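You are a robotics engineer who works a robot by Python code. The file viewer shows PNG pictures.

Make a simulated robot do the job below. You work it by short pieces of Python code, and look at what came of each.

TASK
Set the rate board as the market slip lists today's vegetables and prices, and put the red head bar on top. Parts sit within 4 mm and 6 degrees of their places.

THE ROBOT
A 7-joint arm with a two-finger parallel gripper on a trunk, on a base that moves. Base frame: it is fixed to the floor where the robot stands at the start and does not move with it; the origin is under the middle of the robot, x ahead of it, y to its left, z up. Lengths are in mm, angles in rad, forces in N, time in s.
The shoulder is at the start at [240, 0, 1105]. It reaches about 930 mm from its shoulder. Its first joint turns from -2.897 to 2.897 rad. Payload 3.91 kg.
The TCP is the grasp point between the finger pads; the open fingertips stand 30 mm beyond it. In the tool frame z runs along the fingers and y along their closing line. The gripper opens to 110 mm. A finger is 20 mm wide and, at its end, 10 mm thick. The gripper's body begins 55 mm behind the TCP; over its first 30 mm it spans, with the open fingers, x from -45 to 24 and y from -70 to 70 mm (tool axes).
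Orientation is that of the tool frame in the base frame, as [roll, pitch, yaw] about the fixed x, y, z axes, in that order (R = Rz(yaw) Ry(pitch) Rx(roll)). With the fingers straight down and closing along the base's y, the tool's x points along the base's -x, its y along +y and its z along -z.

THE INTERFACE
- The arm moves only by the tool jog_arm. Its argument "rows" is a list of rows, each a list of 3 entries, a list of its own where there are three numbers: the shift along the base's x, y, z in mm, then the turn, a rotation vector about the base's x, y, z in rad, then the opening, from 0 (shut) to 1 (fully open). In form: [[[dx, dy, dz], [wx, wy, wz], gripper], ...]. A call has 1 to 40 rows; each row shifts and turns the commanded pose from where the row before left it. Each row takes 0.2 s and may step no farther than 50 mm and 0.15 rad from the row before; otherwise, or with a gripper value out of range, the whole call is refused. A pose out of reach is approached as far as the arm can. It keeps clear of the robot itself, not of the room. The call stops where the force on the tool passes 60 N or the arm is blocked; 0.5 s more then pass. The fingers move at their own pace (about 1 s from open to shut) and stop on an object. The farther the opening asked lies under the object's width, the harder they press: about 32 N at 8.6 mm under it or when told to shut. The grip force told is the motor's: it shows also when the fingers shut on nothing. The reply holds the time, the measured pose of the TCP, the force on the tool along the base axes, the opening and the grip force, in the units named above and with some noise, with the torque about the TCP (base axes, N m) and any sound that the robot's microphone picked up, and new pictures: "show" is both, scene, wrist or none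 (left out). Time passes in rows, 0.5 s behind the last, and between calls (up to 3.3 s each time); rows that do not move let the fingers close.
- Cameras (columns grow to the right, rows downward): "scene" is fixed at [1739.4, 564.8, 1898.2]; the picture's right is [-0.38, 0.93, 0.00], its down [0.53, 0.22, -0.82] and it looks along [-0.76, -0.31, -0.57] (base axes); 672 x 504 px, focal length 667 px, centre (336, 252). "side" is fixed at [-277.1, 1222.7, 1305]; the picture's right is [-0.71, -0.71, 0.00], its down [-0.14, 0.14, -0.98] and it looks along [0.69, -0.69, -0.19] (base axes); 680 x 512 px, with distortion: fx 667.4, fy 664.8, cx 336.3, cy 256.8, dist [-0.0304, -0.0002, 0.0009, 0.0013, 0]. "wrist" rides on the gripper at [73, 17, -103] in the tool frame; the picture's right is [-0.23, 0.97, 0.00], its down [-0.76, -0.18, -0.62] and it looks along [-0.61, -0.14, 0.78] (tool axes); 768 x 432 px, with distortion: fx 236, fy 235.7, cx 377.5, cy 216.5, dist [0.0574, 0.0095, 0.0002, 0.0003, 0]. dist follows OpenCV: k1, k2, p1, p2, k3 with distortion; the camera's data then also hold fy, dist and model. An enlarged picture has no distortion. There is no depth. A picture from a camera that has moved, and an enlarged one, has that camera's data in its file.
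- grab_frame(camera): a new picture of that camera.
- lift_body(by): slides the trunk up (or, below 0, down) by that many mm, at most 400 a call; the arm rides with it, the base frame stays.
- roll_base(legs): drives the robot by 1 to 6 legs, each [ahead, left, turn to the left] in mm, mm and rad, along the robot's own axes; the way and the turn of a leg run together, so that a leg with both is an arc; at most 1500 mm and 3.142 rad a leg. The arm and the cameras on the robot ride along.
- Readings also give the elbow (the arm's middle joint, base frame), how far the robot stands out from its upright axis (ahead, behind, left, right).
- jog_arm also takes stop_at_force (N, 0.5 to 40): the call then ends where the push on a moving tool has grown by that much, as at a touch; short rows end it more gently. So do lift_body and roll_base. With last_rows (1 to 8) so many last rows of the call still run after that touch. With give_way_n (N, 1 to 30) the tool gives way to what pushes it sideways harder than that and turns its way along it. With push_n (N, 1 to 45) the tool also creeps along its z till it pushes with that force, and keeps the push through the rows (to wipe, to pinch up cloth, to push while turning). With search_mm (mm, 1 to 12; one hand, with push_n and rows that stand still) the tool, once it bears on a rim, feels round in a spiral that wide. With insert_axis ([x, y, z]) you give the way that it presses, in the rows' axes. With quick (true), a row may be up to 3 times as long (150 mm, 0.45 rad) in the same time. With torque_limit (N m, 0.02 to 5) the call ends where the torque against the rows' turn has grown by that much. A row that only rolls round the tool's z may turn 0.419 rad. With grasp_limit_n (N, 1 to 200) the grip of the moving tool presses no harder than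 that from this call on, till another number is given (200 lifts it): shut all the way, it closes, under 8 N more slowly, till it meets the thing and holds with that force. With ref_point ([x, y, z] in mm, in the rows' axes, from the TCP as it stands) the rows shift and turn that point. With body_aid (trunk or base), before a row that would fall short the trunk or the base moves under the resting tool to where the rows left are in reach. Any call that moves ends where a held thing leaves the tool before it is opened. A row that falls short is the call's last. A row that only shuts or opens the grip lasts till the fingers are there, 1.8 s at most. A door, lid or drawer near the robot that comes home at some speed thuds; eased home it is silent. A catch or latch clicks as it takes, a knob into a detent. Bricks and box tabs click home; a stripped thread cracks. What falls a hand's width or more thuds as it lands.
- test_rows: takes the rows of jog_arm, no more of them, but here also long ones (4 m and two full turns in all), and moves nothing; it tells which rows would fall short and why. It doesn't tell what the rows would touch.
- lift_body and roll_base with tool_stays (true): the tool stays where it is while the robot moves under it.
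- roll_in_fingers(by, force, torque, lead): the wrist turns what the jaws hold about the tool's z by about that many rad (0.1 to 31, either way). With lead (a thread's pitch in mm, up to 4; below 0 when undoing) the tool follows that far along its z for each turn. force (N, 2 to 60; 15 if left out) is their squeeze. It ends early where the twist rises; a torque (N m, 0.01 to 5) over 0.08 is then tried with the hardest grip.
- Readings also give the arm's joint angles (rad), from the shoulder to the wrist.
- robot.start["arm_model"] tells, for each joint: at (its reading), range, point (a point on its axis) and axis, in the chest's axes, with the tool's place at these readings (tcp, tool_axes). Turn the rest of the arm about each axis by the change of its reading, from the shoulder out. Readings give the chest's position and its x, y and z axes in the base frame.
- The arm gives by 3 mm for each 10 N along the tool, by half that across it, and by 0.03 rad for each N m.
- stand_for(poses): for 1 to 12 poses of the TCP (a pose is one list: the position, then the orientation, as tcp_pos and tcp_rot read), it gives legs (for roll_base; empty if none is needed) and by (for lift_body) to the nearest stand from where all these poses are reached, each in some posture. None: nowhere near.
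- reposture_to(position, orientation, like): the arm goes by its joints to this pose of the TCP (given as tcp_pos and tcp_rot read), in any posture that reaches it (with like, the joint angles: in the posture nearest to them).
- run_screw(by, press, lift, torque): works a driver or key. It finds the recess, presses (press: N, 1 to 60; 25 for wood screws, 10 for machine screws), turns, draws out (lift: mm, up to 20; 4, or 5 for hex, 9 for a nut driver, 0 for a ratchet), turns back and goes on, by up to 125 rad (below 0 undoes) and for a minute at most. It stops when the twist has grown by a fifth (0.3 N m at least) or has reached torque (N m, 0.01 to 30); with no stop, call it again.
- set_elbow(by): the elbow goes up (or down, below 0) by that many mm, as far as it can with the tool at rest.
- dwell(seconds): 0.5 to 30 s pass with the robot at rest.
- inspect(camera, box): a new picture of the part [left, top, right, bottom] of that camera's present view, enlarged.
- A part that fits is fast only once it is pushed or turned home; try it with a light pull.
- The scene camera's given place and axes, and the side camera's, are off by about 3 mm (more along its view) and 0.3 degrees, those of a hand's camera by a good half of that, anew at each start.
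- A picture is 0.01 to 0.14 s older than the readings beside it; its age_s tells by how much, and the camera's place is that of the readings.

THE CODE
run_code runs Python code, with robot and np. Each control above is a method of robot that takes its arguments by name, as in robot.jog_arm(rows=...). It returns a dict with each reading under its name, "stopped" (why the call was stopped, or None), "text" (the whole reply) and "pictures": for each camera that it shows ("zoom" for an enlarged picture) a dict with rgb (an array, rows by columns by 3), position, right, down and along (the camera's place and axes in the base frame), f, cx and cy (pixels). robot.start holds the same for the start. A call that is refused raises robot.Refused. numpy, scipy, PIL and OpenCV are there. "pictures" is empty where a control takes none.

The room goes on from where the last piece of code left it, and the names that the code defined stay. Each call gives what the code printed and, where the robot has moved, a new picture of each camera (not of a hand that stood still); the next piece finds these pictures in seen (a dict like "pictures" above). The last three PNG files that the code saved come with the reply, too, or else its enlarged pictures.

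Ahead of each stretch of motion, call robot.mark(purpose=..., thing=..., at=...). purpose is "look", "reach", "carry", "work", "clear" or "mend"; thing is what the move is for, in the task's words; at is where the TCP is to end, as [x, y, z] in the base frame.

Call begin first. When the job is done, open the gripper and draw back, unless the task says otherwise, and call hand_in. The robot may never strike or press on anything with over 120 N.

Request:
begin()

```text
The code runs in /workdir/runs/start0.
time_s: 0.0
tcp_pos: [353.6, 286.6, 1196.5]
tcp_rot: [3.138, 0.0, -3.14]
wrist_force: [0.0, -0.2, -0.2]
ft_torque: [0.02, 0.01, 0.03]
finger_gap: 109.9
gripper_force: 0.0
joint angles: [0.058, 2.028, -0.916, 2.072, -0.833, 1.841, -0.867]
elbow: [557.0, 11.6, 1285.1]
trunk travel left (down, up): [-620.0, 62.0]
robot x, y, heading: [-0.3, 0.1, -0.002]
stands out: [633.0, 340.0, 356.0, 340.0]
chest position: [139.8, -0.4, 1106.0]
chest axes: [[1.0, 0.0, 0.0], [0.0, 1.0, 0.0], [0.0, 0.0, 1.0]]
at 0 s; pictures: scene, wrist, side
```

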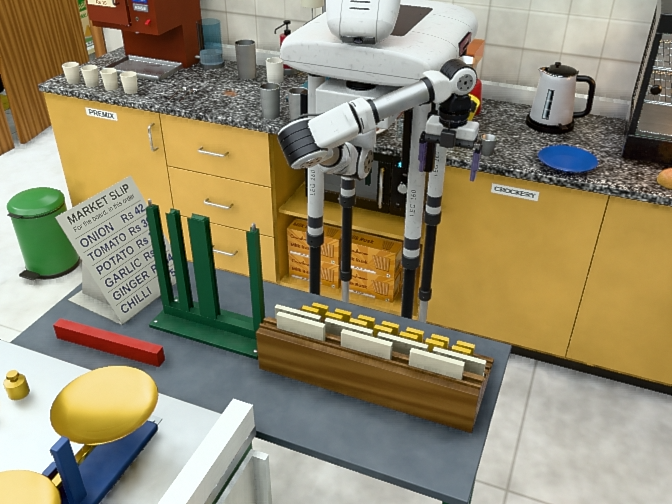

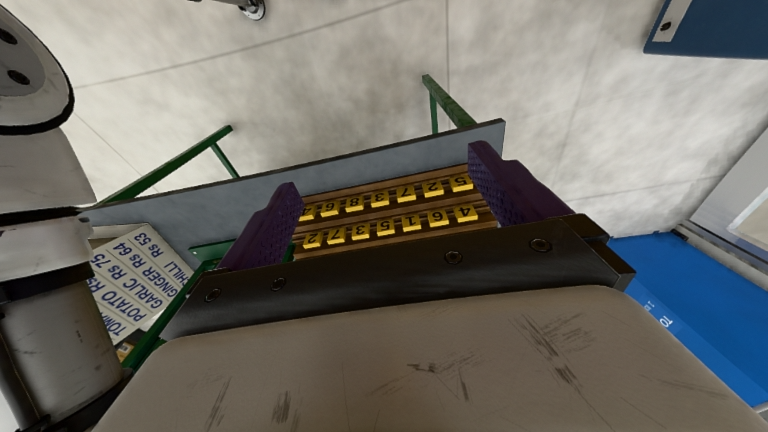

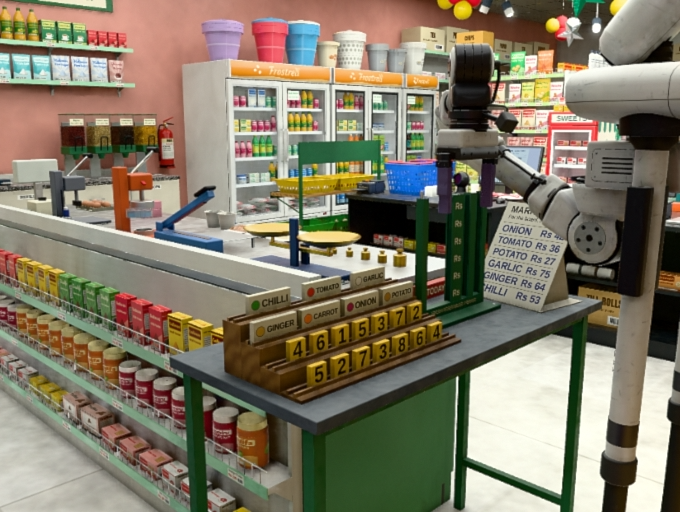

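```python
print(robot.start.keys())
print(robot.start['arm_model'])
from PIL import Image
def zoom(cam, box, name=None):
    r = robot.inspect(camera=cam, box=box)
    p = r['pictures']['zoom']
    if name: Image.fromarray(p['rgb']).save(name)
    return p
a=zoom('scene',[40,160,220,340],'a.png'); print({k:v for k,v in a.items() if k!='rgb'}, a['rgb'].shape)
b=zoom('side',[400,180,590,330],'b.png')
c=zoom('side',[215,255,465,415],'c.png')
```

```text
dict_keys(['stopped', 'text', 'time_s', 'tcp_pos', 'tcp_rot', 'wrist_force', 'ft_torque', 'finger_gap', 'gripper_force', 'joint angles', 'elbow', 'trunk travel left (down, up)', 'robot x, y, heading', 'stands out', 'chest position', 'chest axes', 'pictures', 'arm_model'])
{'at': [0.05794, 2.02755, -0.917, 2.07101, -0.83287, 1.8408, -0.86691], 'range': [[-2.86234, 2.86234], [-1.15192, 2.16421], [-2.56563, 2.56563], [0.03491, 2.56563], [-2.86234, 2.86234], [-2.00713, 2.00713], [-3.00197, 3.00197]], 'point': [[100.0, 0.0, 100.0], [100.0, 0.0, 0.0], [196.8, -5.6, 47.6], [414.7, 9.8, 178.0], [366.8, 106.4, 231.7], [213.9, 286.1, 297.2], [214.0, 286.1, 227.2]], 'axis': [[0.0, 0.0, -1.0], [-0.0579, -0.9983, 0.0], [0.896, -0.052, 0.441], [-0.3847, -0.5869, 0.7124], [-0.6244, 0.7339, 0.2674], [-0.7618, -0.6478, -0.0007], [0.0001, 0.001, -1.0]], 'slides': [False, False, False, False, False, False, False], 'tcp': [214.0, 286.3, 92.2], 'tool_axes': [[-1.0, -0.0009, -0.0001], [-0.0009, 1.0, 0.001], [0.0001, 0.001, -1.0]]}
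{'position': array([1739.4,  564.8, 1898.2]), 'right': array([-0.3787,  0.9255,  0.    ]), 'down': array([ 0.5262,  0.2153, -0.8227]), 'along': array([-0.7614, -0.3116, -0.5685]), 'f': 1867.8, 'cx': 912.8, 'cy': 257.6, 'age_s': 0.072} (504, 672, 3)
at 0 s; pictures: a.png, b.png, c.png
```

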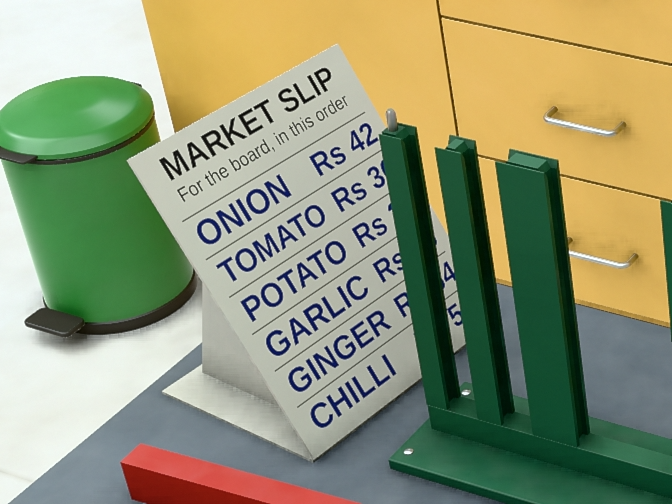

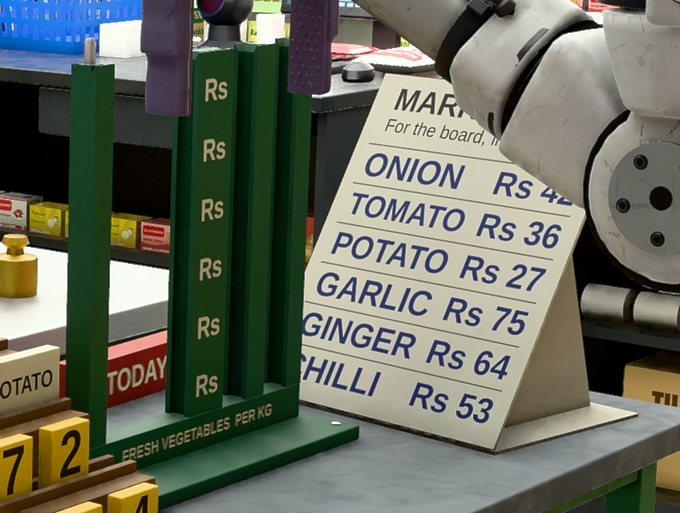

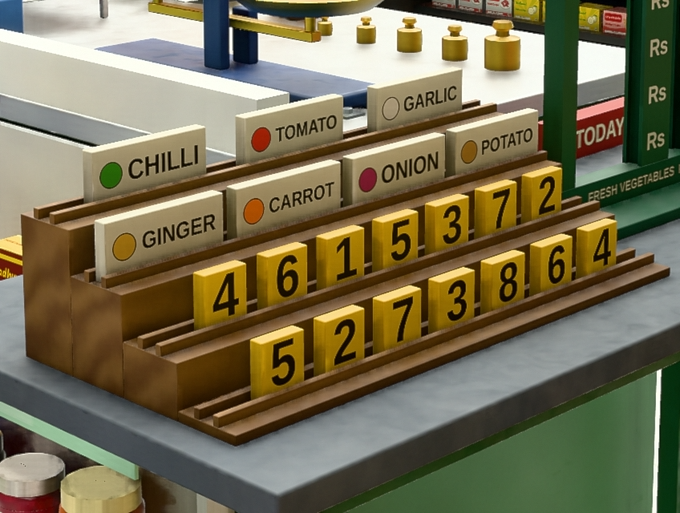

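```python
a=zoom('scene',[135,185,235,260],'a.png')
b=zoom('scene',[200,200,300,275],'b.png')
c=zoom('side',[405,180,505,255],'c.png')
for p in (a,b,c): print({k:v for k,v in p.items() if k!='rgb'})
print({k:v for k,v in robot.start['pictures']['side'].items() if k!='rgb'})
print({k:v for k,v in robot.start['pictures']['wrist'].items() if k!='rgb'})
```

```text
{'position': array([1739.4,  564.8, 1898.2]), 'right': array([-0.3787,  0.9255,  0.    ]), 'down': array([ 0.5262,  0.2153, -0.8227]), 'along': array([-0.7614, -0.3116, -0.5685]), 'f': 4482.7, 'cx': 1350.7, 'cy': 450.2, 'age_s': 0.072}
{'position': array([1739.4,  564.8, 1898.2]), 'right': array([-0.3787,  0.9255,  0.    ]), 'down': array([ 0.5262,  0.2153, -0.8227]), 'along': array([-0.7614, -0.3116, -0.5685]), 'f': 4482.7, 'cx': 913.9, 'cy': 349.4, 'age_s': 0.072}
{'position': array([-277.1, 1222.7, 1305. ]), 'right': array([-0.7079, -0.7063,  0.    ]), 'down': array([-0.1352,  0.1356, -0.9815]), 'along': array([ 0.6932, -0.6948, -0.1915]), 'f': 4525.4, 'cx': -465.8, 'cy': 524.7, 'age_s': 0.098}
{'position': array([-277.1, 1222.7, 1305. ]), 'right': array([-0.7079, -0.7063,  0.    ]), 'down': array([-0.1352,  0.1356, -0.9815]), 'along': array([ 0.6932, -0.6948, -0.1915]), 'f': 667.4, 'cx': 336.3, 'cy': 256.8, 'fy': 664.8, 'dist': array([-0.0304, -0.0002,  0.0009,  0.0013,  0.    ]), 'model': 'radial', 'age_s': 0.098}
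{'position': array([ 280.9,  303.1, 1301.6]), 'right': array([0.2258, 0.9742, 0.0011]), 'down': array([ 0.7612, -0.1771,  0.6239]), 'along': array([ 0.6079, -0.1401, -0.7816]), 'f': 236.0, 'cx': 377.5, 'cy': 216.5, 'fy': 235.7, 'dist': array([0.0574, 0.0095, 0.0002, 0.0003, 0.    ]), 'model': 'radial', 'age_s': 0.032}
at 0 s; pictures: a.png, b.png, c.png
```

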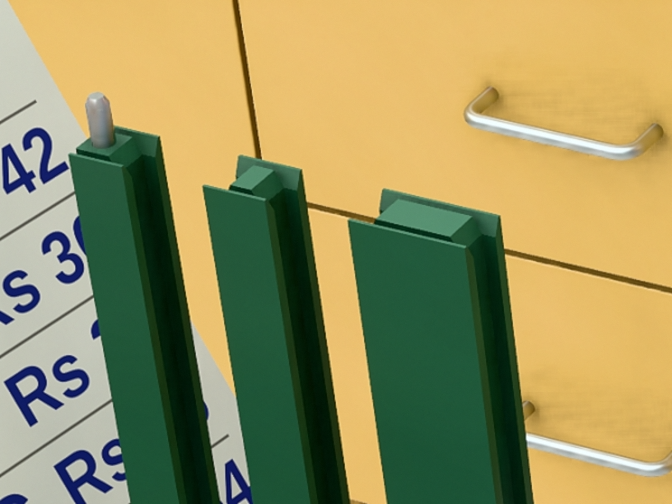

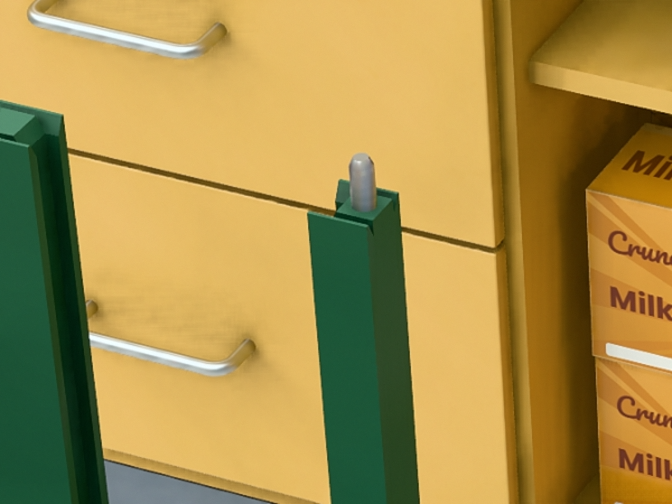

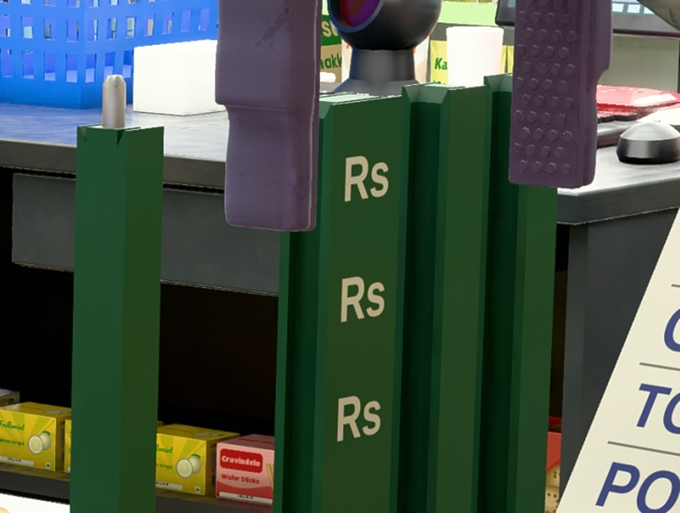

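```python
a=zoom('scene',[40,290,180,395],'a.png')
b=zoom('scene',[140,270,280,375],'b.png')
c=zoom('scene',[250,265,510,445],'c.png')
for p in (a,b,c): print({k:v for k,v in p.items() if k in('f','cx','cy')})
```

```text
{'f': 3201.9, 'cx': 1420.8, 'cy': -182.4}
{'f': 3201.9, 'cx': 940.8, 'cy': -86.4}
{'f': 1724.1, 'cx': 222.3, 'cy': -14.2}
at 0 s; pictures: a.png, b.png, c.png
```

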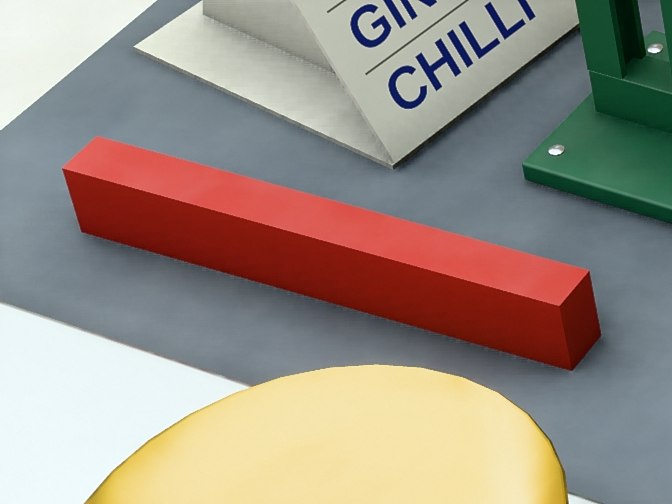

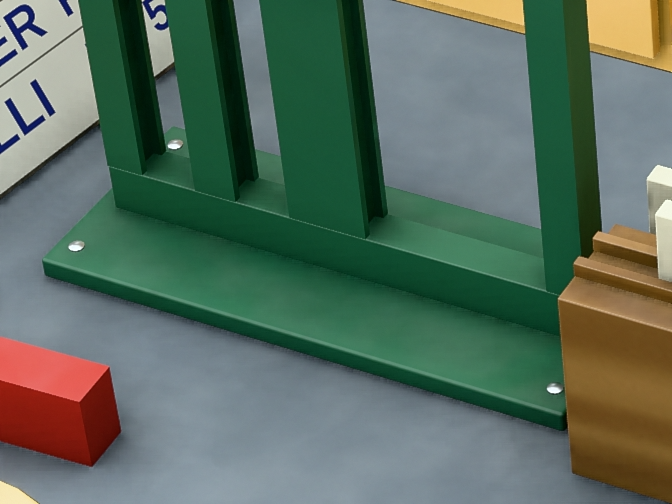

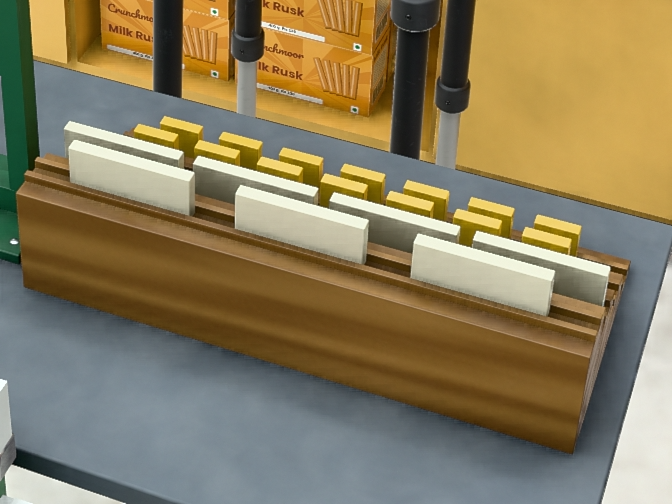

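```python
import cv2, pickle, copy
from scipy.spatial.transform import Rotation as Rot
from scipy.optimize import least_squares
from PIL import ImageDraw
Z={}
def Zm(key,cam,box,name=None):
    Z[key]=zoom(cam,box,name); Z[key]['cam']=cam; return Z[key]
def axes(p):
    M=np.array([p['right'],p['down'],p['along']],float)
    u,s,vt=np.linalg.svd(M); return u@vt
def ray(p,uv):
    K=np.array([[p['f'],0,p['cx']],[0,p.get('fy',p['f']),p['cy']],[0,0,1]])
    if 'dist' in p:
        n=cv2.undistortPointsIter(np.array([[uv]],float),K,np.array(p['dist'],float),None,None,(3,100,1e-9))[0,0]
    else: n=[(uv[0]-p['cx'])/p['f'],(uv[1]-p['cy'])/p.get('fy',p['f'])]
    d=axes(p).T@np.array([n[0],n[1],1]); return np.array(p['position'],float),d/np.linalg.norm(d)
def proj(p,X):
    X=np.atleast_2d(np.array(X,float)); c=(X-p['position'])@axes(p).T
    x=c[:,0]/c[:,2]; y=c[:,1]/c[:,2]
    if 'dist' in p:
        k1,k2,p1,p2,k3=p['dist']; r2=x*x+y*y; s=1+k1*r2+k2*r2**2+k3*r2**3
        x,y=x*s+2*p1*x*y+p2*(r2+2*x*x), y*s+p1*(r2+2*y*y)+2*p2*x*y
    return np.c_[p['f']*x+p['cx'],p.get('fy',p['f'])*y+p['cy']]
def tri(*obs):
    A=np.zeros((3,3));b=np.zeros(3);R=[ray(p,uv) for p,uv in obs]
    for o,d in R:
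        M=np.eye(3)-np.outer(d,d);A+=M;b+=M@o
    X=np.linalg.solve(A,b)
    return X,[float(np.linalg.norm(np.cross(X-o,d)).round(2)) for o,d in R]
def onplane(p,uv,ax,val):
    o,d=ray(p,uv); return o+d*(val-o[ax])/d[ax]
np.set_printoptions(precision=3,suppress=True,linewidth=150)
Zm('s_top1','scene',[135,185,235,260]);Zm('s_top2','scene',[200,200,300,275]);Zm('d_top','side',[405,180,505,255])
print(tri((Z['s_top2'],(362,157)),(Z['d_top'],(114,75))))
Zm('d_r1','side',[235,275,345,358],'a.png');Zm('d_r2','side',[320,260,430,343],'b.png');Zm('s_r1','scene',[395,315,505,398],'c.png')
```

```text
(array([ 703.729,  -46.398, 1152.859]), [3.22, 3.22])
at 0 s; pictures: a.png, b.png, c.png
```

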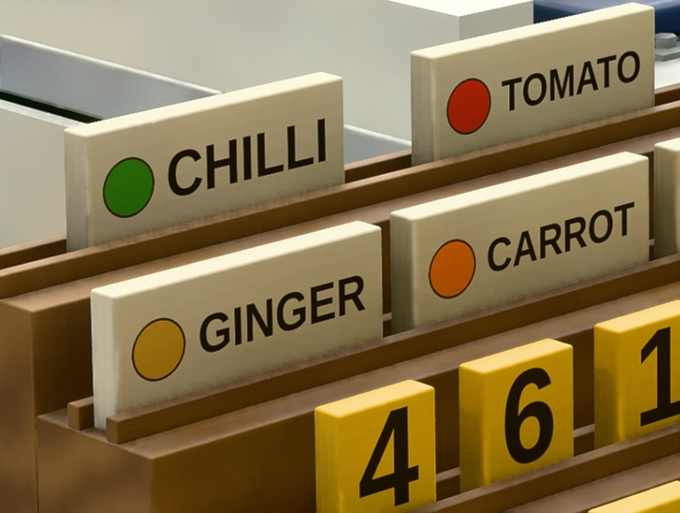

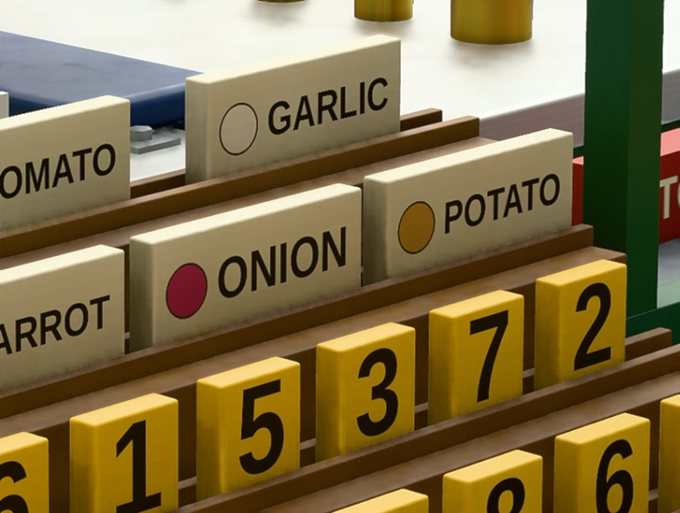

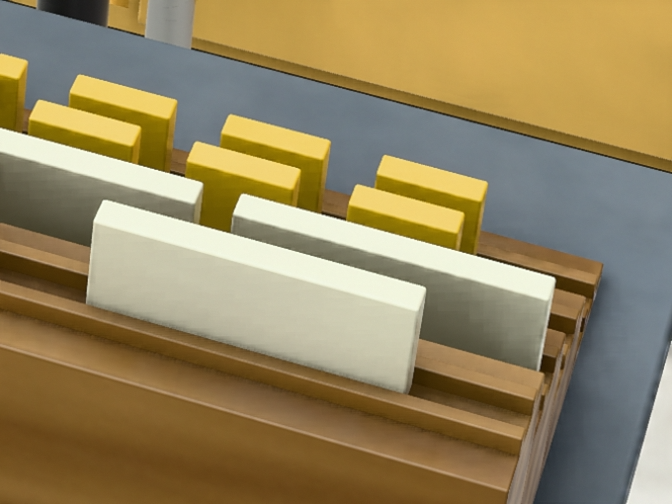

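```python
Zm('s_r2','scene',[265,285,375,368],'a.png');Zm('s_r3','scene',[325,295,435,378],'b.png');Zm('d_r3','side',[275,325,385,408],'c.png')
```

```text
at 0 s; pictures: a.png, b.png, c.png
```

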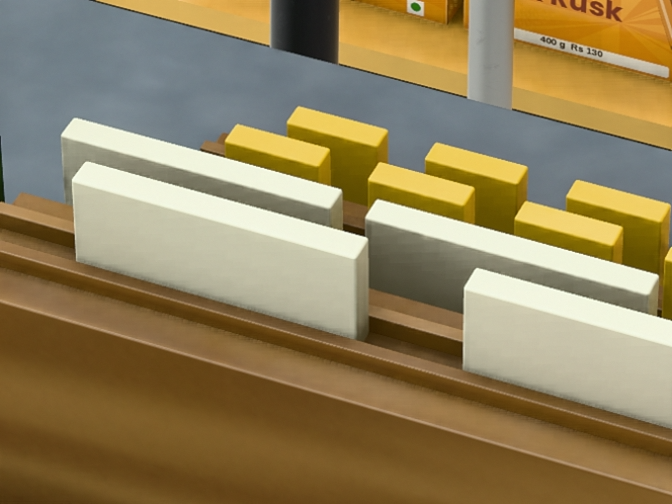

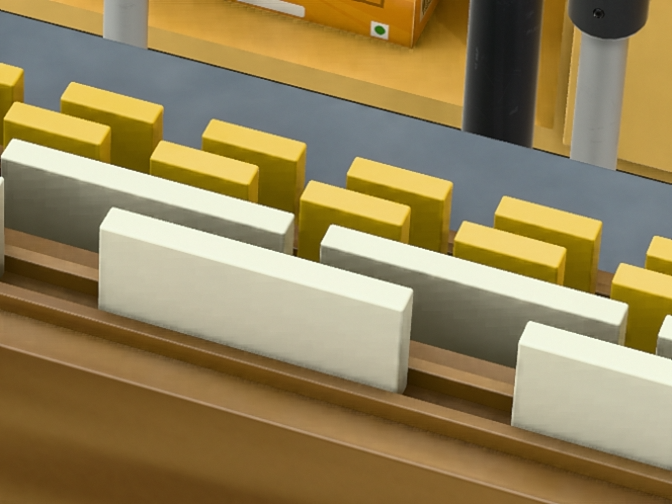

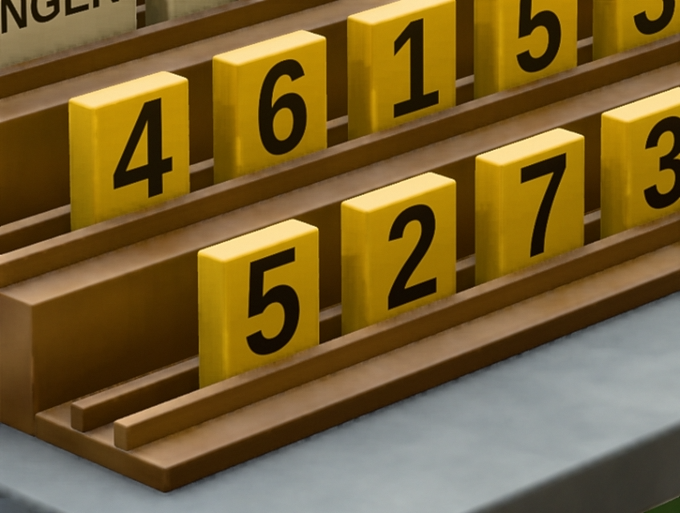

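```python
Zm('s_g','scene',[400,110,510,193],'a.png');Zm('d_g','side',[415,135,525,218],'b.png');Zm('w0','wrist',[285,155,495,273],'c.png')
print({k:v for k,v in Z['w0'].items() if k!='rgb'})
```

```text
{'position': array([ 280.9,  303.1, 1301.6]), 'right': array([0.226, 0.974, 0.001]), 'down': array([ 0.761, -0.177,  0.624]), 'along': array([ 0.608, -0.14 , -0.782]), 'f': 872.6, 'cx': 339.3, 'cy': 226.8, 'age_s': 0.032, 'cam': 'wrist'}
at 0 s; pictures: a.png, b.png, c.png
```

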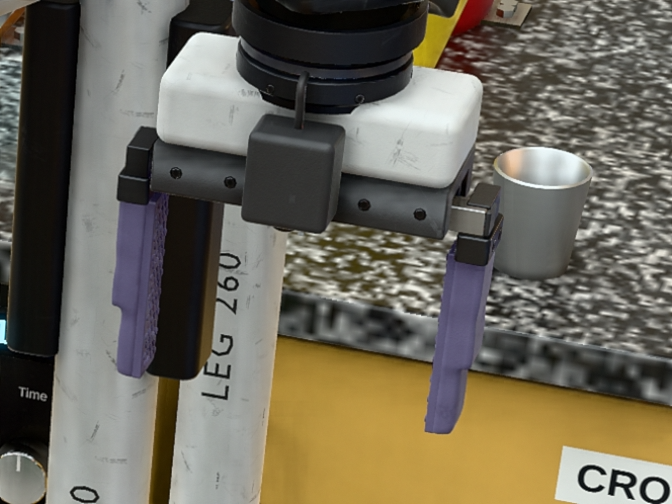

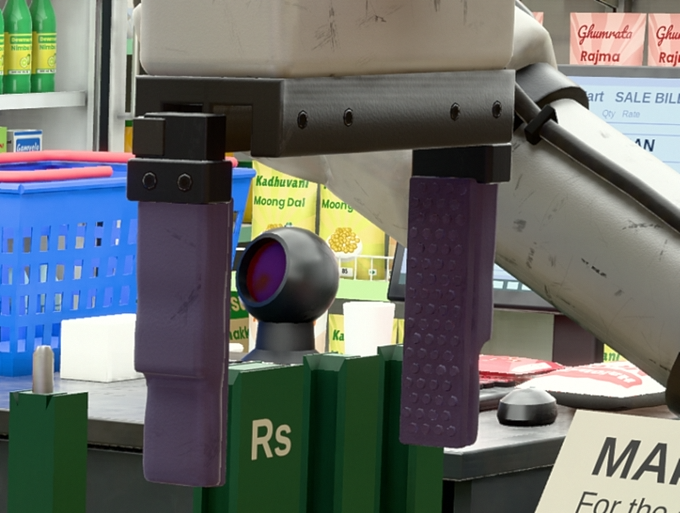

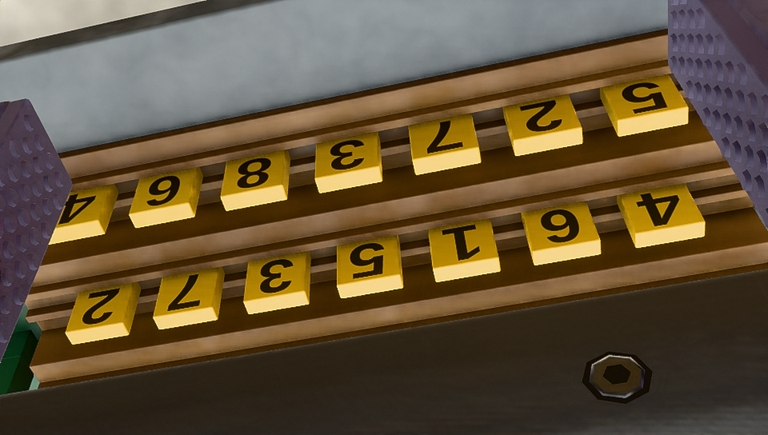

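```python
OBS=[]  # (point name, picture key, uv)
def add(key,name,**c):
    for k,uv in c.items(): OBS.append((name+'.'+k,key,uv))
add('s_r1','f0',FR=(384,155),FL=(488,181),BL=(482,198),BR=(377,172))
add('s_r1','f1',FR=(229,114),FL=(331,140),BL=(324,157),BR=(221,131))
add('s_r1','f2',FR=(78,75),FL=(178,99),BL=(170,116),BR=(69,91))
add('s_r1','b0',FR=(355,185),FL=(464,212),BL=(458,231),BR=(348,203))
add('s_r1','b1',FR=(194,142),FL=(301,169),BL=(293,187),BR=(186,160))
add('s_r1','b2',FR=(37,100),FL=(141,125),BL=(132,144),BR=(28,117))
add('s_r1','GINGER',FR=(241,194),FL=(555,278),BL=(550,297),BR=(232,213))
add('s_r1','CHILLI',FR=(103,200),FL=(426,287),BL=(418,309),BR=(93,221))
add('s_r2','f6',FR=(296,106),FL=(389,130),BL=(380,146),BR=(287,122))
add('s_r2','f5',FR=(434,143),FL=(528,167),BL=(520,184),BR=(425,159))
add('s_r2','f4',FR=(574,180),FL=(670,205),BL=(663,222),BR=(566,197))
add('s_r2','b6',FR=(235,124),FL=(331,149),BL=(321,166),BR=(225,141))
add('s_r2','b5',FR=(377,162),FL=(475,187),BL=(466,205),BR=(368,179))
add('s_r2','b4',FR=(524,201),FL=(623,227),BL=(615,245),BR=(515,218))
add('s_r2','POTATO',FR=(73,117),FL=(342,189),BL=(332,206),BR=(61,134))
add('s_r2','GARLIC',FR=(85,162),FL=(368,238),BL=(358,258),BR=(73,180))
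add('s_r2','ONION',FR=(376,200),FL=(659,275),BL=(651,294),BR=(365,218))
add('s_r3','TOMATO',FR=(110,208),FL=(413,289),BL=(404,310),BR=(100,227))
add('d_r1','CHILLI',BL=(65,128),FL=(79,135),FR=(342,77),BR=(327,71))
add('d_r1','GINGER',BL=(91,289),FL=(107,297),FR=(381,226),BR=(365,220))
add('d_r1','TOMATO',BL=(411,51),FL=(428,57),FR=(654,6),BR=(637,1))
add('d_r2','GARLIC',BL=(185,77),FL=(203,83),FR=(400,39),BR=(382,34))
add('d_r2','POTATO',BL=(363,176),FL=(381,182),FR=(572,133),BR=(554,128))
add('d_r2','ONION',BL=(129,237),FL=(146,244),FR=(361,188),BR=(343,182))
add('d_r2','b6',BL=(535,277),FL=(559,284),FR=(627,264),BR=(604,258))
add('d_r2','b5',BL=(429,309),FL=(452,317),FR=(523,295),BR=(500,289))
add('d_r2','b4',BL=(316,343),FL=(339,351),FR=(415,328),BR=(392,321))
add('d_r3','b0',BL=(69,100),FL=(95,109),FR=(188,79),BR=(166,71))
add('d_r3','b1',BL=(213,57),FL=(237,65),FR=(326,37),BR=(304,29))
add('d_r3','f0',BL=(198,251),FL=(222,261),FR=(318,227),BR=(295,218))
add('d_r3','f1',BL=(341,202),FL=(365,212),FR=(456,180),BR=(433,171))
add('d_r3','f2',BL=(475,156),FL=(499,165),FR=(584,135),BR=(561,127))
add('w0','f0',FR=(612,119),FL=(687,105),BL=(689,122),BR=(617,136))
add('w0','f1',FR=(512,139),FL=(581,126),BL=(583,142),BR=(515,156))
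add('w0','f2',FR=(412,159),FL=(480,146),BL=(481,162),BR=(415,175))
add('w0','f4',FR=(221,197),FL=(286,185),BL=(286,199),BR=(222,211))
add('w0','f5',FR=(129,215),FL=(193,202),BL=(194,216),BR=(131,228))
add('w0','b0',FR=(631,234),FL=(705,222),BL=(705,236),BR=(634,248))
add('w0','b1',FR=(531,251),FL=(600,239),BL=(601,253),BR=(533,265))
add('w0','b2',FR=(433,269),FL=(500,257),BL=(501,271),BR=(435,282))
add('w0','b4',FR=(243,302),FL=(308,290),BL=(309,304),BR=(245,314))
add('w0','b5',FR=(153,317),FL=(217,306),BL=(218,319),BR=(157,329))
add('w0','b6',FR=(66,333),FL=(128,322),BL=(130,335),BR=(70,345))
def corr(p,c):
    q=dict(p); M=axes(p)
    # offsets in the camera's own axes
    q['position']=np.array(p['position'])+M.T@c[:3]
    M2=Rot.from_rotvec(c[3:6]).as_matrix().T@M
    q['right'],q['down'],q['along']=M2; return q
names=sorted({o[0] for o in OBS})
names=[n for n in names if len({Z[k]['cam'] for m,k,_ in OBS if m==n})>1]
X0=np.array([tri(*[(Z[k],uv) for m,k,uv in OBS if m==n])[0] for n in names])
CAMS=['scene','side','wrist']
sig={'scene':[3,3,5,.005,.005,.005],'side':[3,3,5,.005,.005,.005],'wrist':[1.7,1.7,2.5,.003,.003,.003]}
T0=np.array(robot.start['tcp_pos']);R0=Rot.from_euler('xyz',robot.start['tcp_rot']).as_matrix()
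for k in ('s_g','d_g'):
    for sy in (1,-1):
        print(k,sy,proj(Z[k],[T0+R0@np.array([sx*10,sy*yy,30]) for yy in (55,65) for sx in (1,-1)]).round(0).tolist())
def res(x):
    C={c:x[6*i:6*i+6] for i,c in enumerate(CAMS)};X=x[18:].reshape(-1,3);r=[]
    P={k:corr(Z[k],C[Z[k]['cam']]) for k in {o[1] for o in OBS}}
    for n,k,uv in OBS:
        if n in names: r+=list((proj(P[k],X[names.index(n)])[0]-uv)/1.5)
    for c in CAMS: r+=list(C[c]/sig[c])
    return np.array(r)
s=least_squares(res,np.r_[np.zeros(18),X0.ravel()],x_scale='jac')
print(s.x[:18].reshape(3,6)*[1,1,1,1000,1000,1000],np.sqrt(np.mean(s.fun**2)))
X=dict(zip(names,s.x[18:].reshape(-1,3)))
for t in sorted({n.split('.')[0] for n in names}):
    c=[X[t+'.'+k] for k in('FR','FL','BL','BR')]
    print(t,np.mean(c,0).round(1),((c[1]+c[2]-c[0]-c[3])/2).round(1),((c[2]+c[3]-c[0]-c[1])/2).round(1))
C={c:s.x[6*i:6*i+6] for i,c in enumerate(CAMS)}
for k in ('s_g','d_g'):
    for sy in (1,-1):
        print(k,sy,proj(corr(Z[k],C[Z[k]['cam']]),[T0+R0@np.array([sx*10,sy*yy,30]) for yy in (55,65) for sx in (1,-1)]).round(0).tolist())
```

```text
s_g 1 [[456.0, 389.0], [445.0, 413.0], [482.0, 394.0], [471.0, 417.0]]
s_g -1 [[177.0, 340.0], [163.0, 362.0], [152.0, 336.0], [138.0, 358.0]]
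d_g 1 [[219.0, 493.0], [157.0, 486.0], [197.0, 497.0], [134.0, 490.0]]
d_g -1 [[449.0, 459.0], [388.0, 453.0], [469.0, 456.0], [408.0, 450.0]]
[[ 1.485  0.718 -0.737  3.103  4.625 -0.451]
 [ 0.381  1.397  1.    -0.465 -2.887  3.457]
 [-0.386  0.497 -0.815 -0.238 -0.785  2.224]] 0.622375748311139
CHILLI [756.1 388.7 973.5] [  1.1 109.9   0.4] [ 9.8 -0.9 -0.3]
GARLIC [755.1  89.7 973.8] [  0.7 110.    0.2] [10.  0.  0.]
GINGER [698.1 423.5 939.3] [  1.1 110.4   0.3] [ 9.4 -0.6 -0.1]
ONION [697.5 177.7 939.5] [  0.9 110.5   0.2] [ 9.7 -0.3 -0. ]
POTATO [697.1  54.6 939.9] [  0.9 110.4   0.3] [ 9.7 -0.3 -0. ]
TOMATO [755.5 239.  973.7] [  0.7 110.1   0.1] [ 9.8 -0.2 -0.2]
b0 [640.  418.3 904.8] [-0.6 40.   0.2] [10.8  0.3  0.4]
b1 [639.9 358.5 905. ] [-0.4 40.  -0. ] [10.8 -0.1  0.3]
b2 [640.  298.7 905.5] [-0.2 39.9  0.5] [10.9 -0.3  0.1]
b4 [639.6 179.1 905.5] [ 0.1 40.3  0. ] [10.7 -0.1  0.4]
b5 [639.5 119.3 905.6] [-0.2 40.4  0.2] [10.7 -0.   0.3]
b6 [639.3  59.5 905.9] [ 0.  40.7  0.3] [10.8 -0.1  0.3]
f0 [581.9 418.5 870.9] [-0.3 40.1  0.2] [10.5  0.2  0.5]
f1 [581.8 358.6 871. ] [ 0.1 40.  -0. ] [10.8 -0.1  0.5]
f2 [581.8 298.8 871.2] [-0.2 40.2  0.2] [10.8 -0.4  0.3]
f4 [582.  178.9 871.2] [ 0.3 40.6  0.3] [10.  -0.4 -0.4]
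f5 [581.7 119.2 871.3] [ 0.1 40.8 -0. ] [ 9.9 -0.6 -0.4]
s_g 1 [[432.0, 401.0], [421.0, 424.0], [458.0, 406.0], [447.0, 429.0]]
s_g -1 [[154.0, 352.0], [140.0, 374.0], [129.0, 348.0], [115.0, 370.0]]
d_g 1 [[230.0, 483.0], [167.0, 476.0], [207.0, 487.0], [144.0, 480.0]]
d_g -1 [[460.0, 448.0], [399.0, 442.0], [480.0, 445.0], [418.0, 439.0]]
at 0 s; pictures: none, as the robot has not moved
```

```python
def crop(p,box,name,sc=4,pts=None,lines=None,step=20):
    im=Image.fromarray(p['rgb']).crop(box).resize(((box[2]-box[0])*sc,(box[3]-box[1])*sc),Image.BICUBIC)
    a=np.asarray(im).astype(float)/255; im=Image.fromarray((255*a**0.6).astype(np.uint8))
    d=ImageDraw.Draw(im)
    f=lambda u,v:((u+.5-box[0])*sc,(v+.5-box[1])*sc)
    for u in range(-(-box[0]//step)*step,box[2],step):
        x=f(u,0)[0]; d.line([x,0,x,8],fill='red'); d.text((x+2,8),str(u),fill='red')
        for v in range(-(-box[1]//step)*step,box[3],step):
            y=f(0,v)[1]; d.point([(x,y),(x+1,y),(x-1,y),(x,y+1),(x,y-1)],fill='red')
    for v in range(-(-box[1]//step)*step,box[3],step):
        y=f(0,v)[1]; d.line([0,y,8,y],fill='red'); d.text((10,y-4),str(v),fill='red')
    if pts is not None:
        for u,v in pts:
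            x,y=f(u,v); d.ellipse([x-3,y-3,x+3,y+3],outline='cyan')
    if lines is not None:
        for L in lines: d.line([f(*q) for q in L],fill='magenta')
    im.save(name)
crop(Z['s_top1'],(55,80,315,240),'a.png'); crop(Z['s_top1'],(330,170,530,300),'b.png',5); crop(Z['s_top2'],(280,140,440,270),'c.png',6)
```

```text
at 0 s; pictures: a.png, b.png, c.png
```

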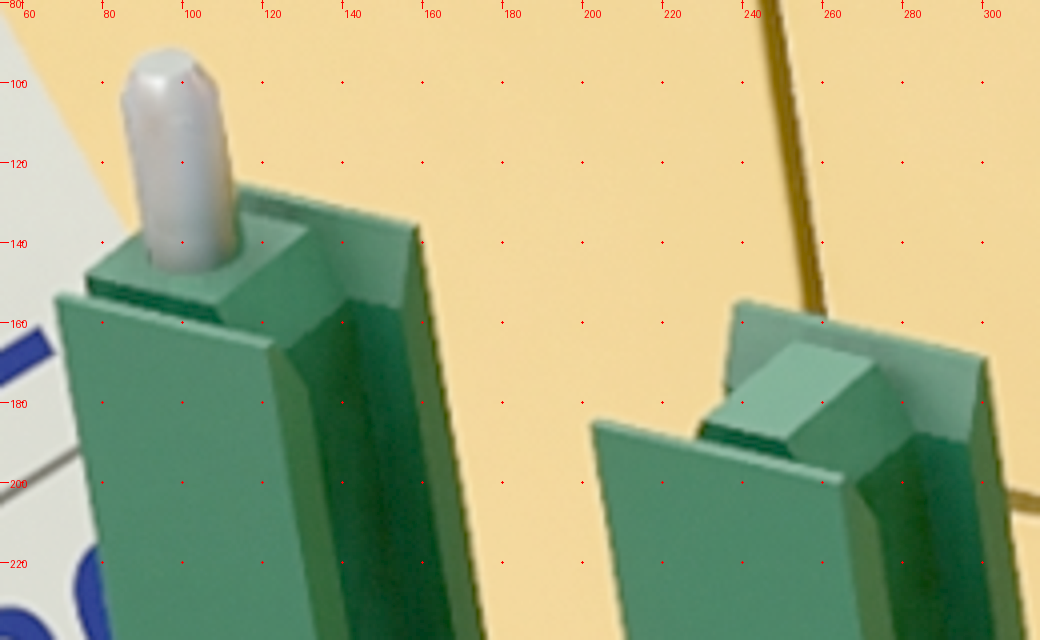

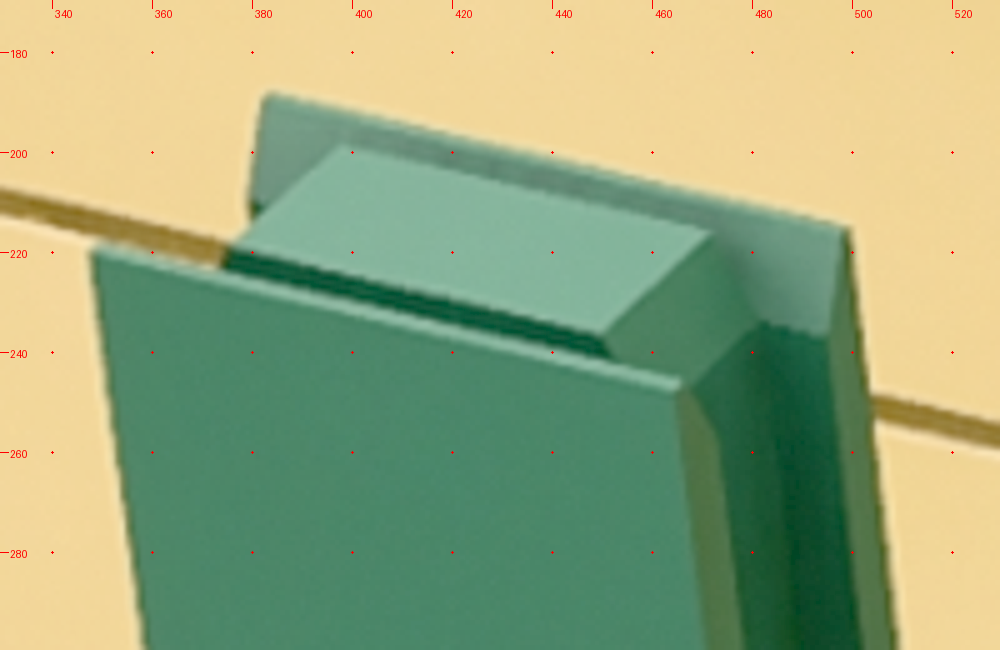

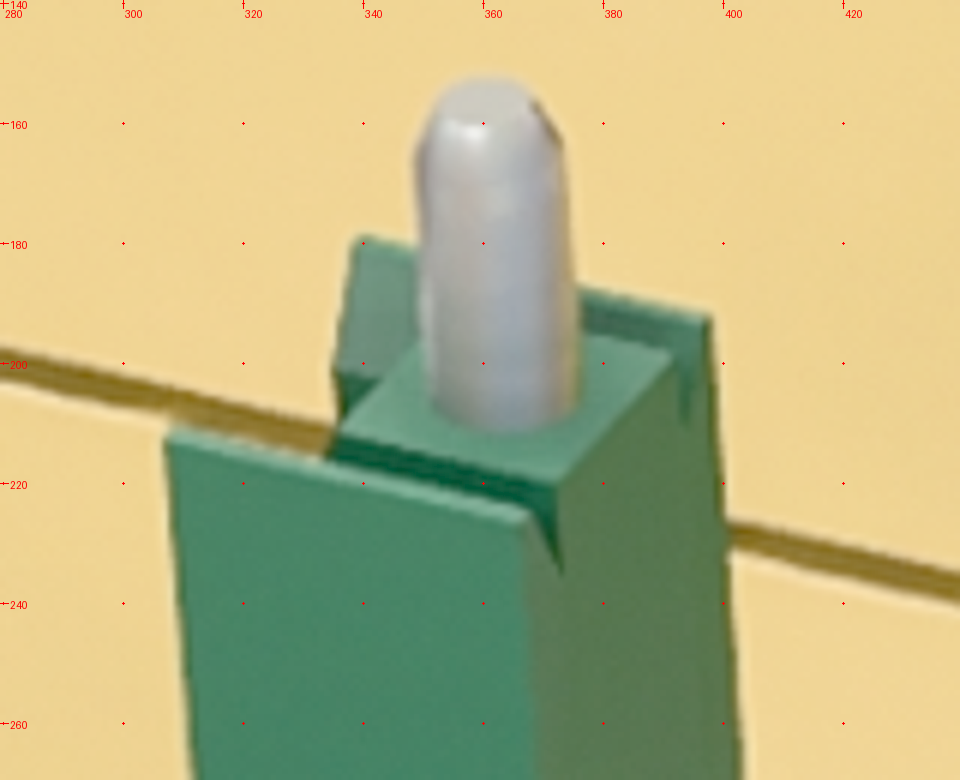

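```python
crop(Z['d_top'],(50,55,210,175),'a.png',6); crop(Z['d_top'],(300,50,540,170),'b.png',4); Zm('d_foot','side',[405,255,515,338],'c.png')
```

```text
at 0 s; pictures: a.png, b.png, c.png
```

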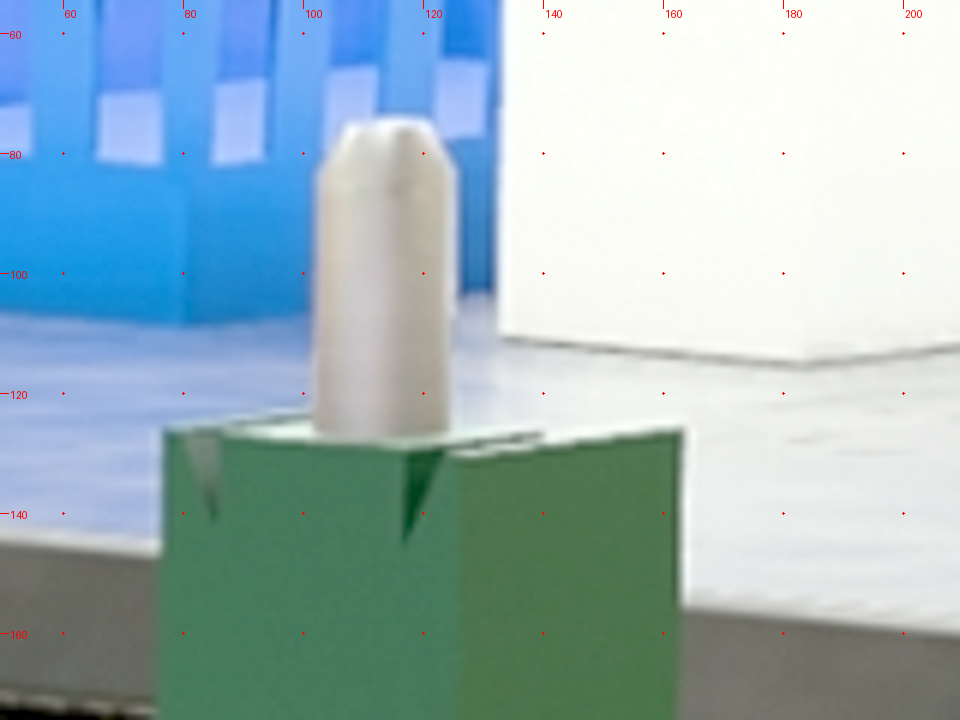

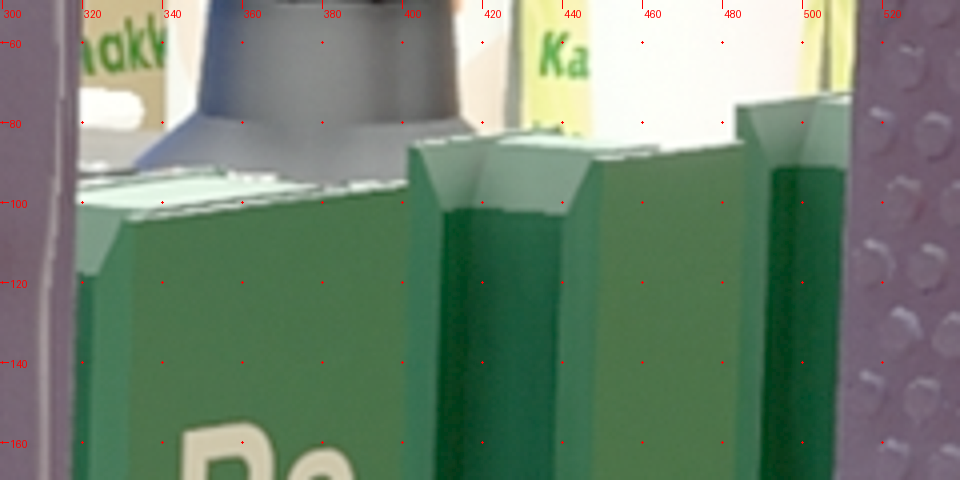

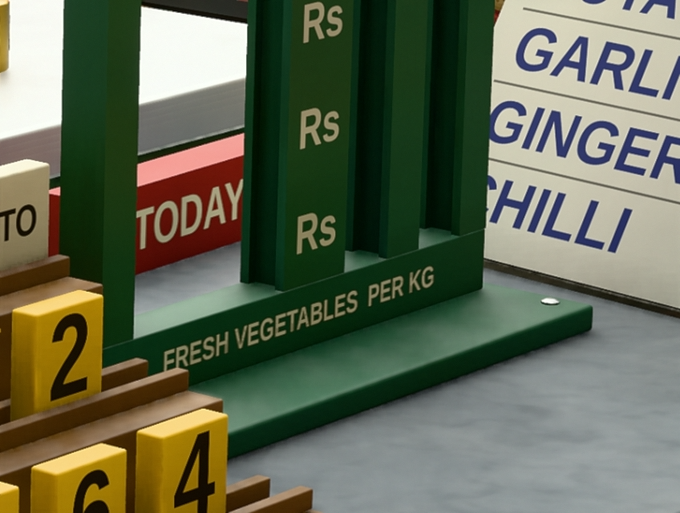

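```python
Zm('s_foot','scene',[140,270,280,375]); Zm('s_bar','scene',[40,290,180,395])
add('s_top2','P1',FR=(339,178.3),FL=(398,192),BL=(366.5,226.5),BR=(306.5,212.3),pin=(360.5,156))
add('s_top1','P2',FR=(383,187.7),FL=(499.5,215),BL=(465,247.8),BR=(347.5,220))
add('s_top1','P3',FR=(238.5,154),FL=(301.3,168.5),BL=(264.7,200.5),BR=(202,186))
add('s_top1','P4',FL=(159.3,135.7),BL=(121.5,167),BR=(68,154),pin=(96,95))
add('d_top','P1',BL=(76.5,126),FL=(127,130.5),FR=(163.3,126),pin=(114,75))
add('d_top','P2',FL=(334,104.5)); add('d_top','P3',BL=(401.5,86),FL=(450.5,89.5)); add('d_top','P4',BL=(483.5,76))
add('s_foot','Q',riv=(175,145),P2BL=(365,237),P2FL=(387,216),P3FL=(258,179),P4FL=(166,153))
add('d_foot','Q',riv=(550,301),P2BL=(240,282),P2FL=(282,291),P3FL=(388,258),P4FL=(459,236))
KNOWN=[('s_g',T0+R0@np.array([-10,60,30]),(437,433)),('s_g',T0+R0@np.array([-10,-60,30]),(129,376)),
       ('d_g',T0+R0@np.array([0,60,30]),(184,484)),('d_g',T0+R0@np.array([0,-60,30]),(438,444))]
def BA():
    global C,X
    names=sorted({o[0] for o in OBS})
    names=[n for n in names if len({(Z[k]['cam'],tuple(np.round(Z[k]['position'],-1))) for m,k,_ in OBS if m==n})>1]
    X0=np.array([tri(*[(Z[k],uv) for m,k,uv in OBS if m==n])[0] for n in names])
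    keys={o[1] for o in OBS}|{o[0] for o in KNOWN}
    G={k:([names.index(n) for n,kk,uv in OBS if kk==k and n in names],np.array([uv for n,kk,uv in OBS if kk==k and n in names])) for k in keys}
    def res(x):
        C={c:x[6*i:6*i+6] for i,c in enumerate(CAMS)};X=x[18:].reshape(-1,3);r=[]
        P={k:corr(Z[k],C[Z[k]['cam']]) for k in keys}
        for k,(ii,uv) in G.items():
            if ii: r+=list(((proj(P[k],X[ii])-uv)/1.2).ravel())
        for k,x3,uv in KNOWN: r+=list((proj(P[k],x3)[0]-uv)/2.0)
        for c in CAMS: r+=list(C[c]/sig[c])
        return np.array(r)
    s=least_squares(res,np.r_[np.zeros(18),X0.ravel()],x_scale='jac')
    print(s.x[:18].reshape(3,6)*[1,1,1,1000,1000,1000],np.sqrt(np.mean(s.fun**2)))
    X=dict(zip(names,s.x[18:].reshape(-1,3)));C={c:s.x[6*i:6*i+6] for i,c in enumerate(CAMS)}
    print('known',s.fun[-18-2*len(KNOWN):-18]*2)
BA()
cz=lambda k: corr(Z[k],C[Z[k]['cam']])
for t in sorted({n.split('.')[0] for n in X}):
    if t[0] in 'PQ' and len(t)<3: continue
    c=[X[t+'.'+k] for k in('FR','FL','BL','BR')]
    print(t,np.mean(c,0).round(1))
for n in X:
    if n[0] in 'PQ' and n[1]!='O': print(n,X[n].round(1))
zt=np.mean([X[n][2] for n in X if n[0]=='P' and n[1]!='O' and 'pin' not in n]);print(zt)
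for n,k,uv in OBS:
    if k in('s_top1','s_top2'): print(n,onplane(cz(k),uv,2,zt if 'pin' not in n else X['P1.pin'][2]).round(1))
print('cores')
for k,uv in [('s_top2',(335.5,211)),('s_top2',(372,220)),('s_top2',(391.5,198.5)),('s_top1',(450,236.5)),('s_top1',(472,216)),('s_top1',(397.5,198.5)),('s_top1',(375,218.5)),('s_top1',(250.5,189.5)),('s_top1',(273,169.5)),('s_top1',(253,165)),('s_top1',(230,184.7)),('s_top1',(108,156)),('s_top1',(131.5,136.5))]:
    print(onplane(cz(k),uv,2,zt).round(1))
```

```text
[[-0.256  0.478  0.101  3.698  5.581 -2.352]
 [ 2.231  1.567  2.956  0.391 -3.692  3.878]
 [-0.647  0.773 -1.686 -0.539 -0.927  1.562]] 0.7372658624071396
known [-1.28  -1.711  0.381 -0.341  0.073 -0.442 -0.672  1.556]
CHILLI [755.3 388.1 974.7]
GARLIC [754.8  89.4 975. ]
GINGER [697.2 423.  940.6]
ONION [697.  177.5 940.7]
POTATO [696.8  54.5 941.1]
TOMATO [754.9 238.6 974.9]
b0 [639.1 417.9 906.2]
b1 [639.1 358.1 906.3]
b2 [639.3 298.3 906.9]
b4 [639.1 178.9 906.8]
b5 [639.1 119.2 906.9]
b6 [639.   59.4 907.1]
f0 [581.  418.1 872.4]
f1 [581.  358.3 872.4]
f2 [581.1 298.5 872.6]
f4 [581.5 178.7 872.6]
f5 [581.2 119.  872.6]
P1.BL [ 711.3  -32.7 1136.1]
P1.FL [ 689.4  -33.1 1136. ]
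P1.FR [ 689.5  -54.  1136.1]
P1.pin [ 700.3  -39.3 1154.2]
P2.FL [ 689.1 -155.4 1136.1]
P3.BL [ 711.1 -230.4 1136.2]
P3.FL [ 689.2 -230.6 1136.3]
P4.BL [ 711.  -285.9 1136.2]
Q.P2BL [ 711.3 -155.6  861.1]
Q.P2FL [ 690.7 -155.7  860.3]
Q.P3FL [ 690.  -231.6  860.4]
Q.P4FL [ 690.1 -286.5  860.3]
Q.riv [ 655.9 -307.4  833.5]
1136.1487789862244
P1.FR [ 689.5  -54.1 1136.1]
P1.FL [ 689.5  -33.  1136.1]
P1.BL [ 711.2  -32.8 1136.1]
P1.BR [ 711.1  -54.  1136.1]
P1.pin [ 700.3  -39.4 1154.2]
P2.FR [ 689.  -199.4 1136.1]
P2.FL [ 689.3 -155.3 1136.1]
P2.BL [ 711.  -155.  1136.1]
P2.BR [ 710.8 -199.1 1136.1]
P3.FR [ 688.8 -255.3 1136.1]
P3.FL [ 688.8 -230.9 1136.1]
P3.BL [ 710.7 -230.6 1136.1]
P3.BR [ 710.8 -254.7 1136.1]
P4.FL [ 688.8 -286.4 1136.1]
P4.BL [ 710.7 -286.1 1136.1]
P4.BR [ 710.5 -307.4 1136.1]
P4.pin [ 699.4 -300.8 1154.2]
cores
[ 707.   -46.  1136.1]
[ 707.2  -33.  1136.1]
[ 693.7  -33.1 1136.1]
[ 706.9 -163.1 1136.1]
[ 693.2 -163.2 1136.1]
[ 693.1 -191.4 1136.1]
[ 706.6 -191.4 1136.1]
[ 706.6 -238.8 1136.1]
[ 693.  -239.1 1136.1]
[ 693.  -246.8 1136.1]
[ 706.6 -246.7 1136.1]
[ 706.5 -294.4 1136.1]
[ 692.8 -294.6 1136.1]
at 0 s; pictures: 024_zoom.png, 025_zoom.png
```

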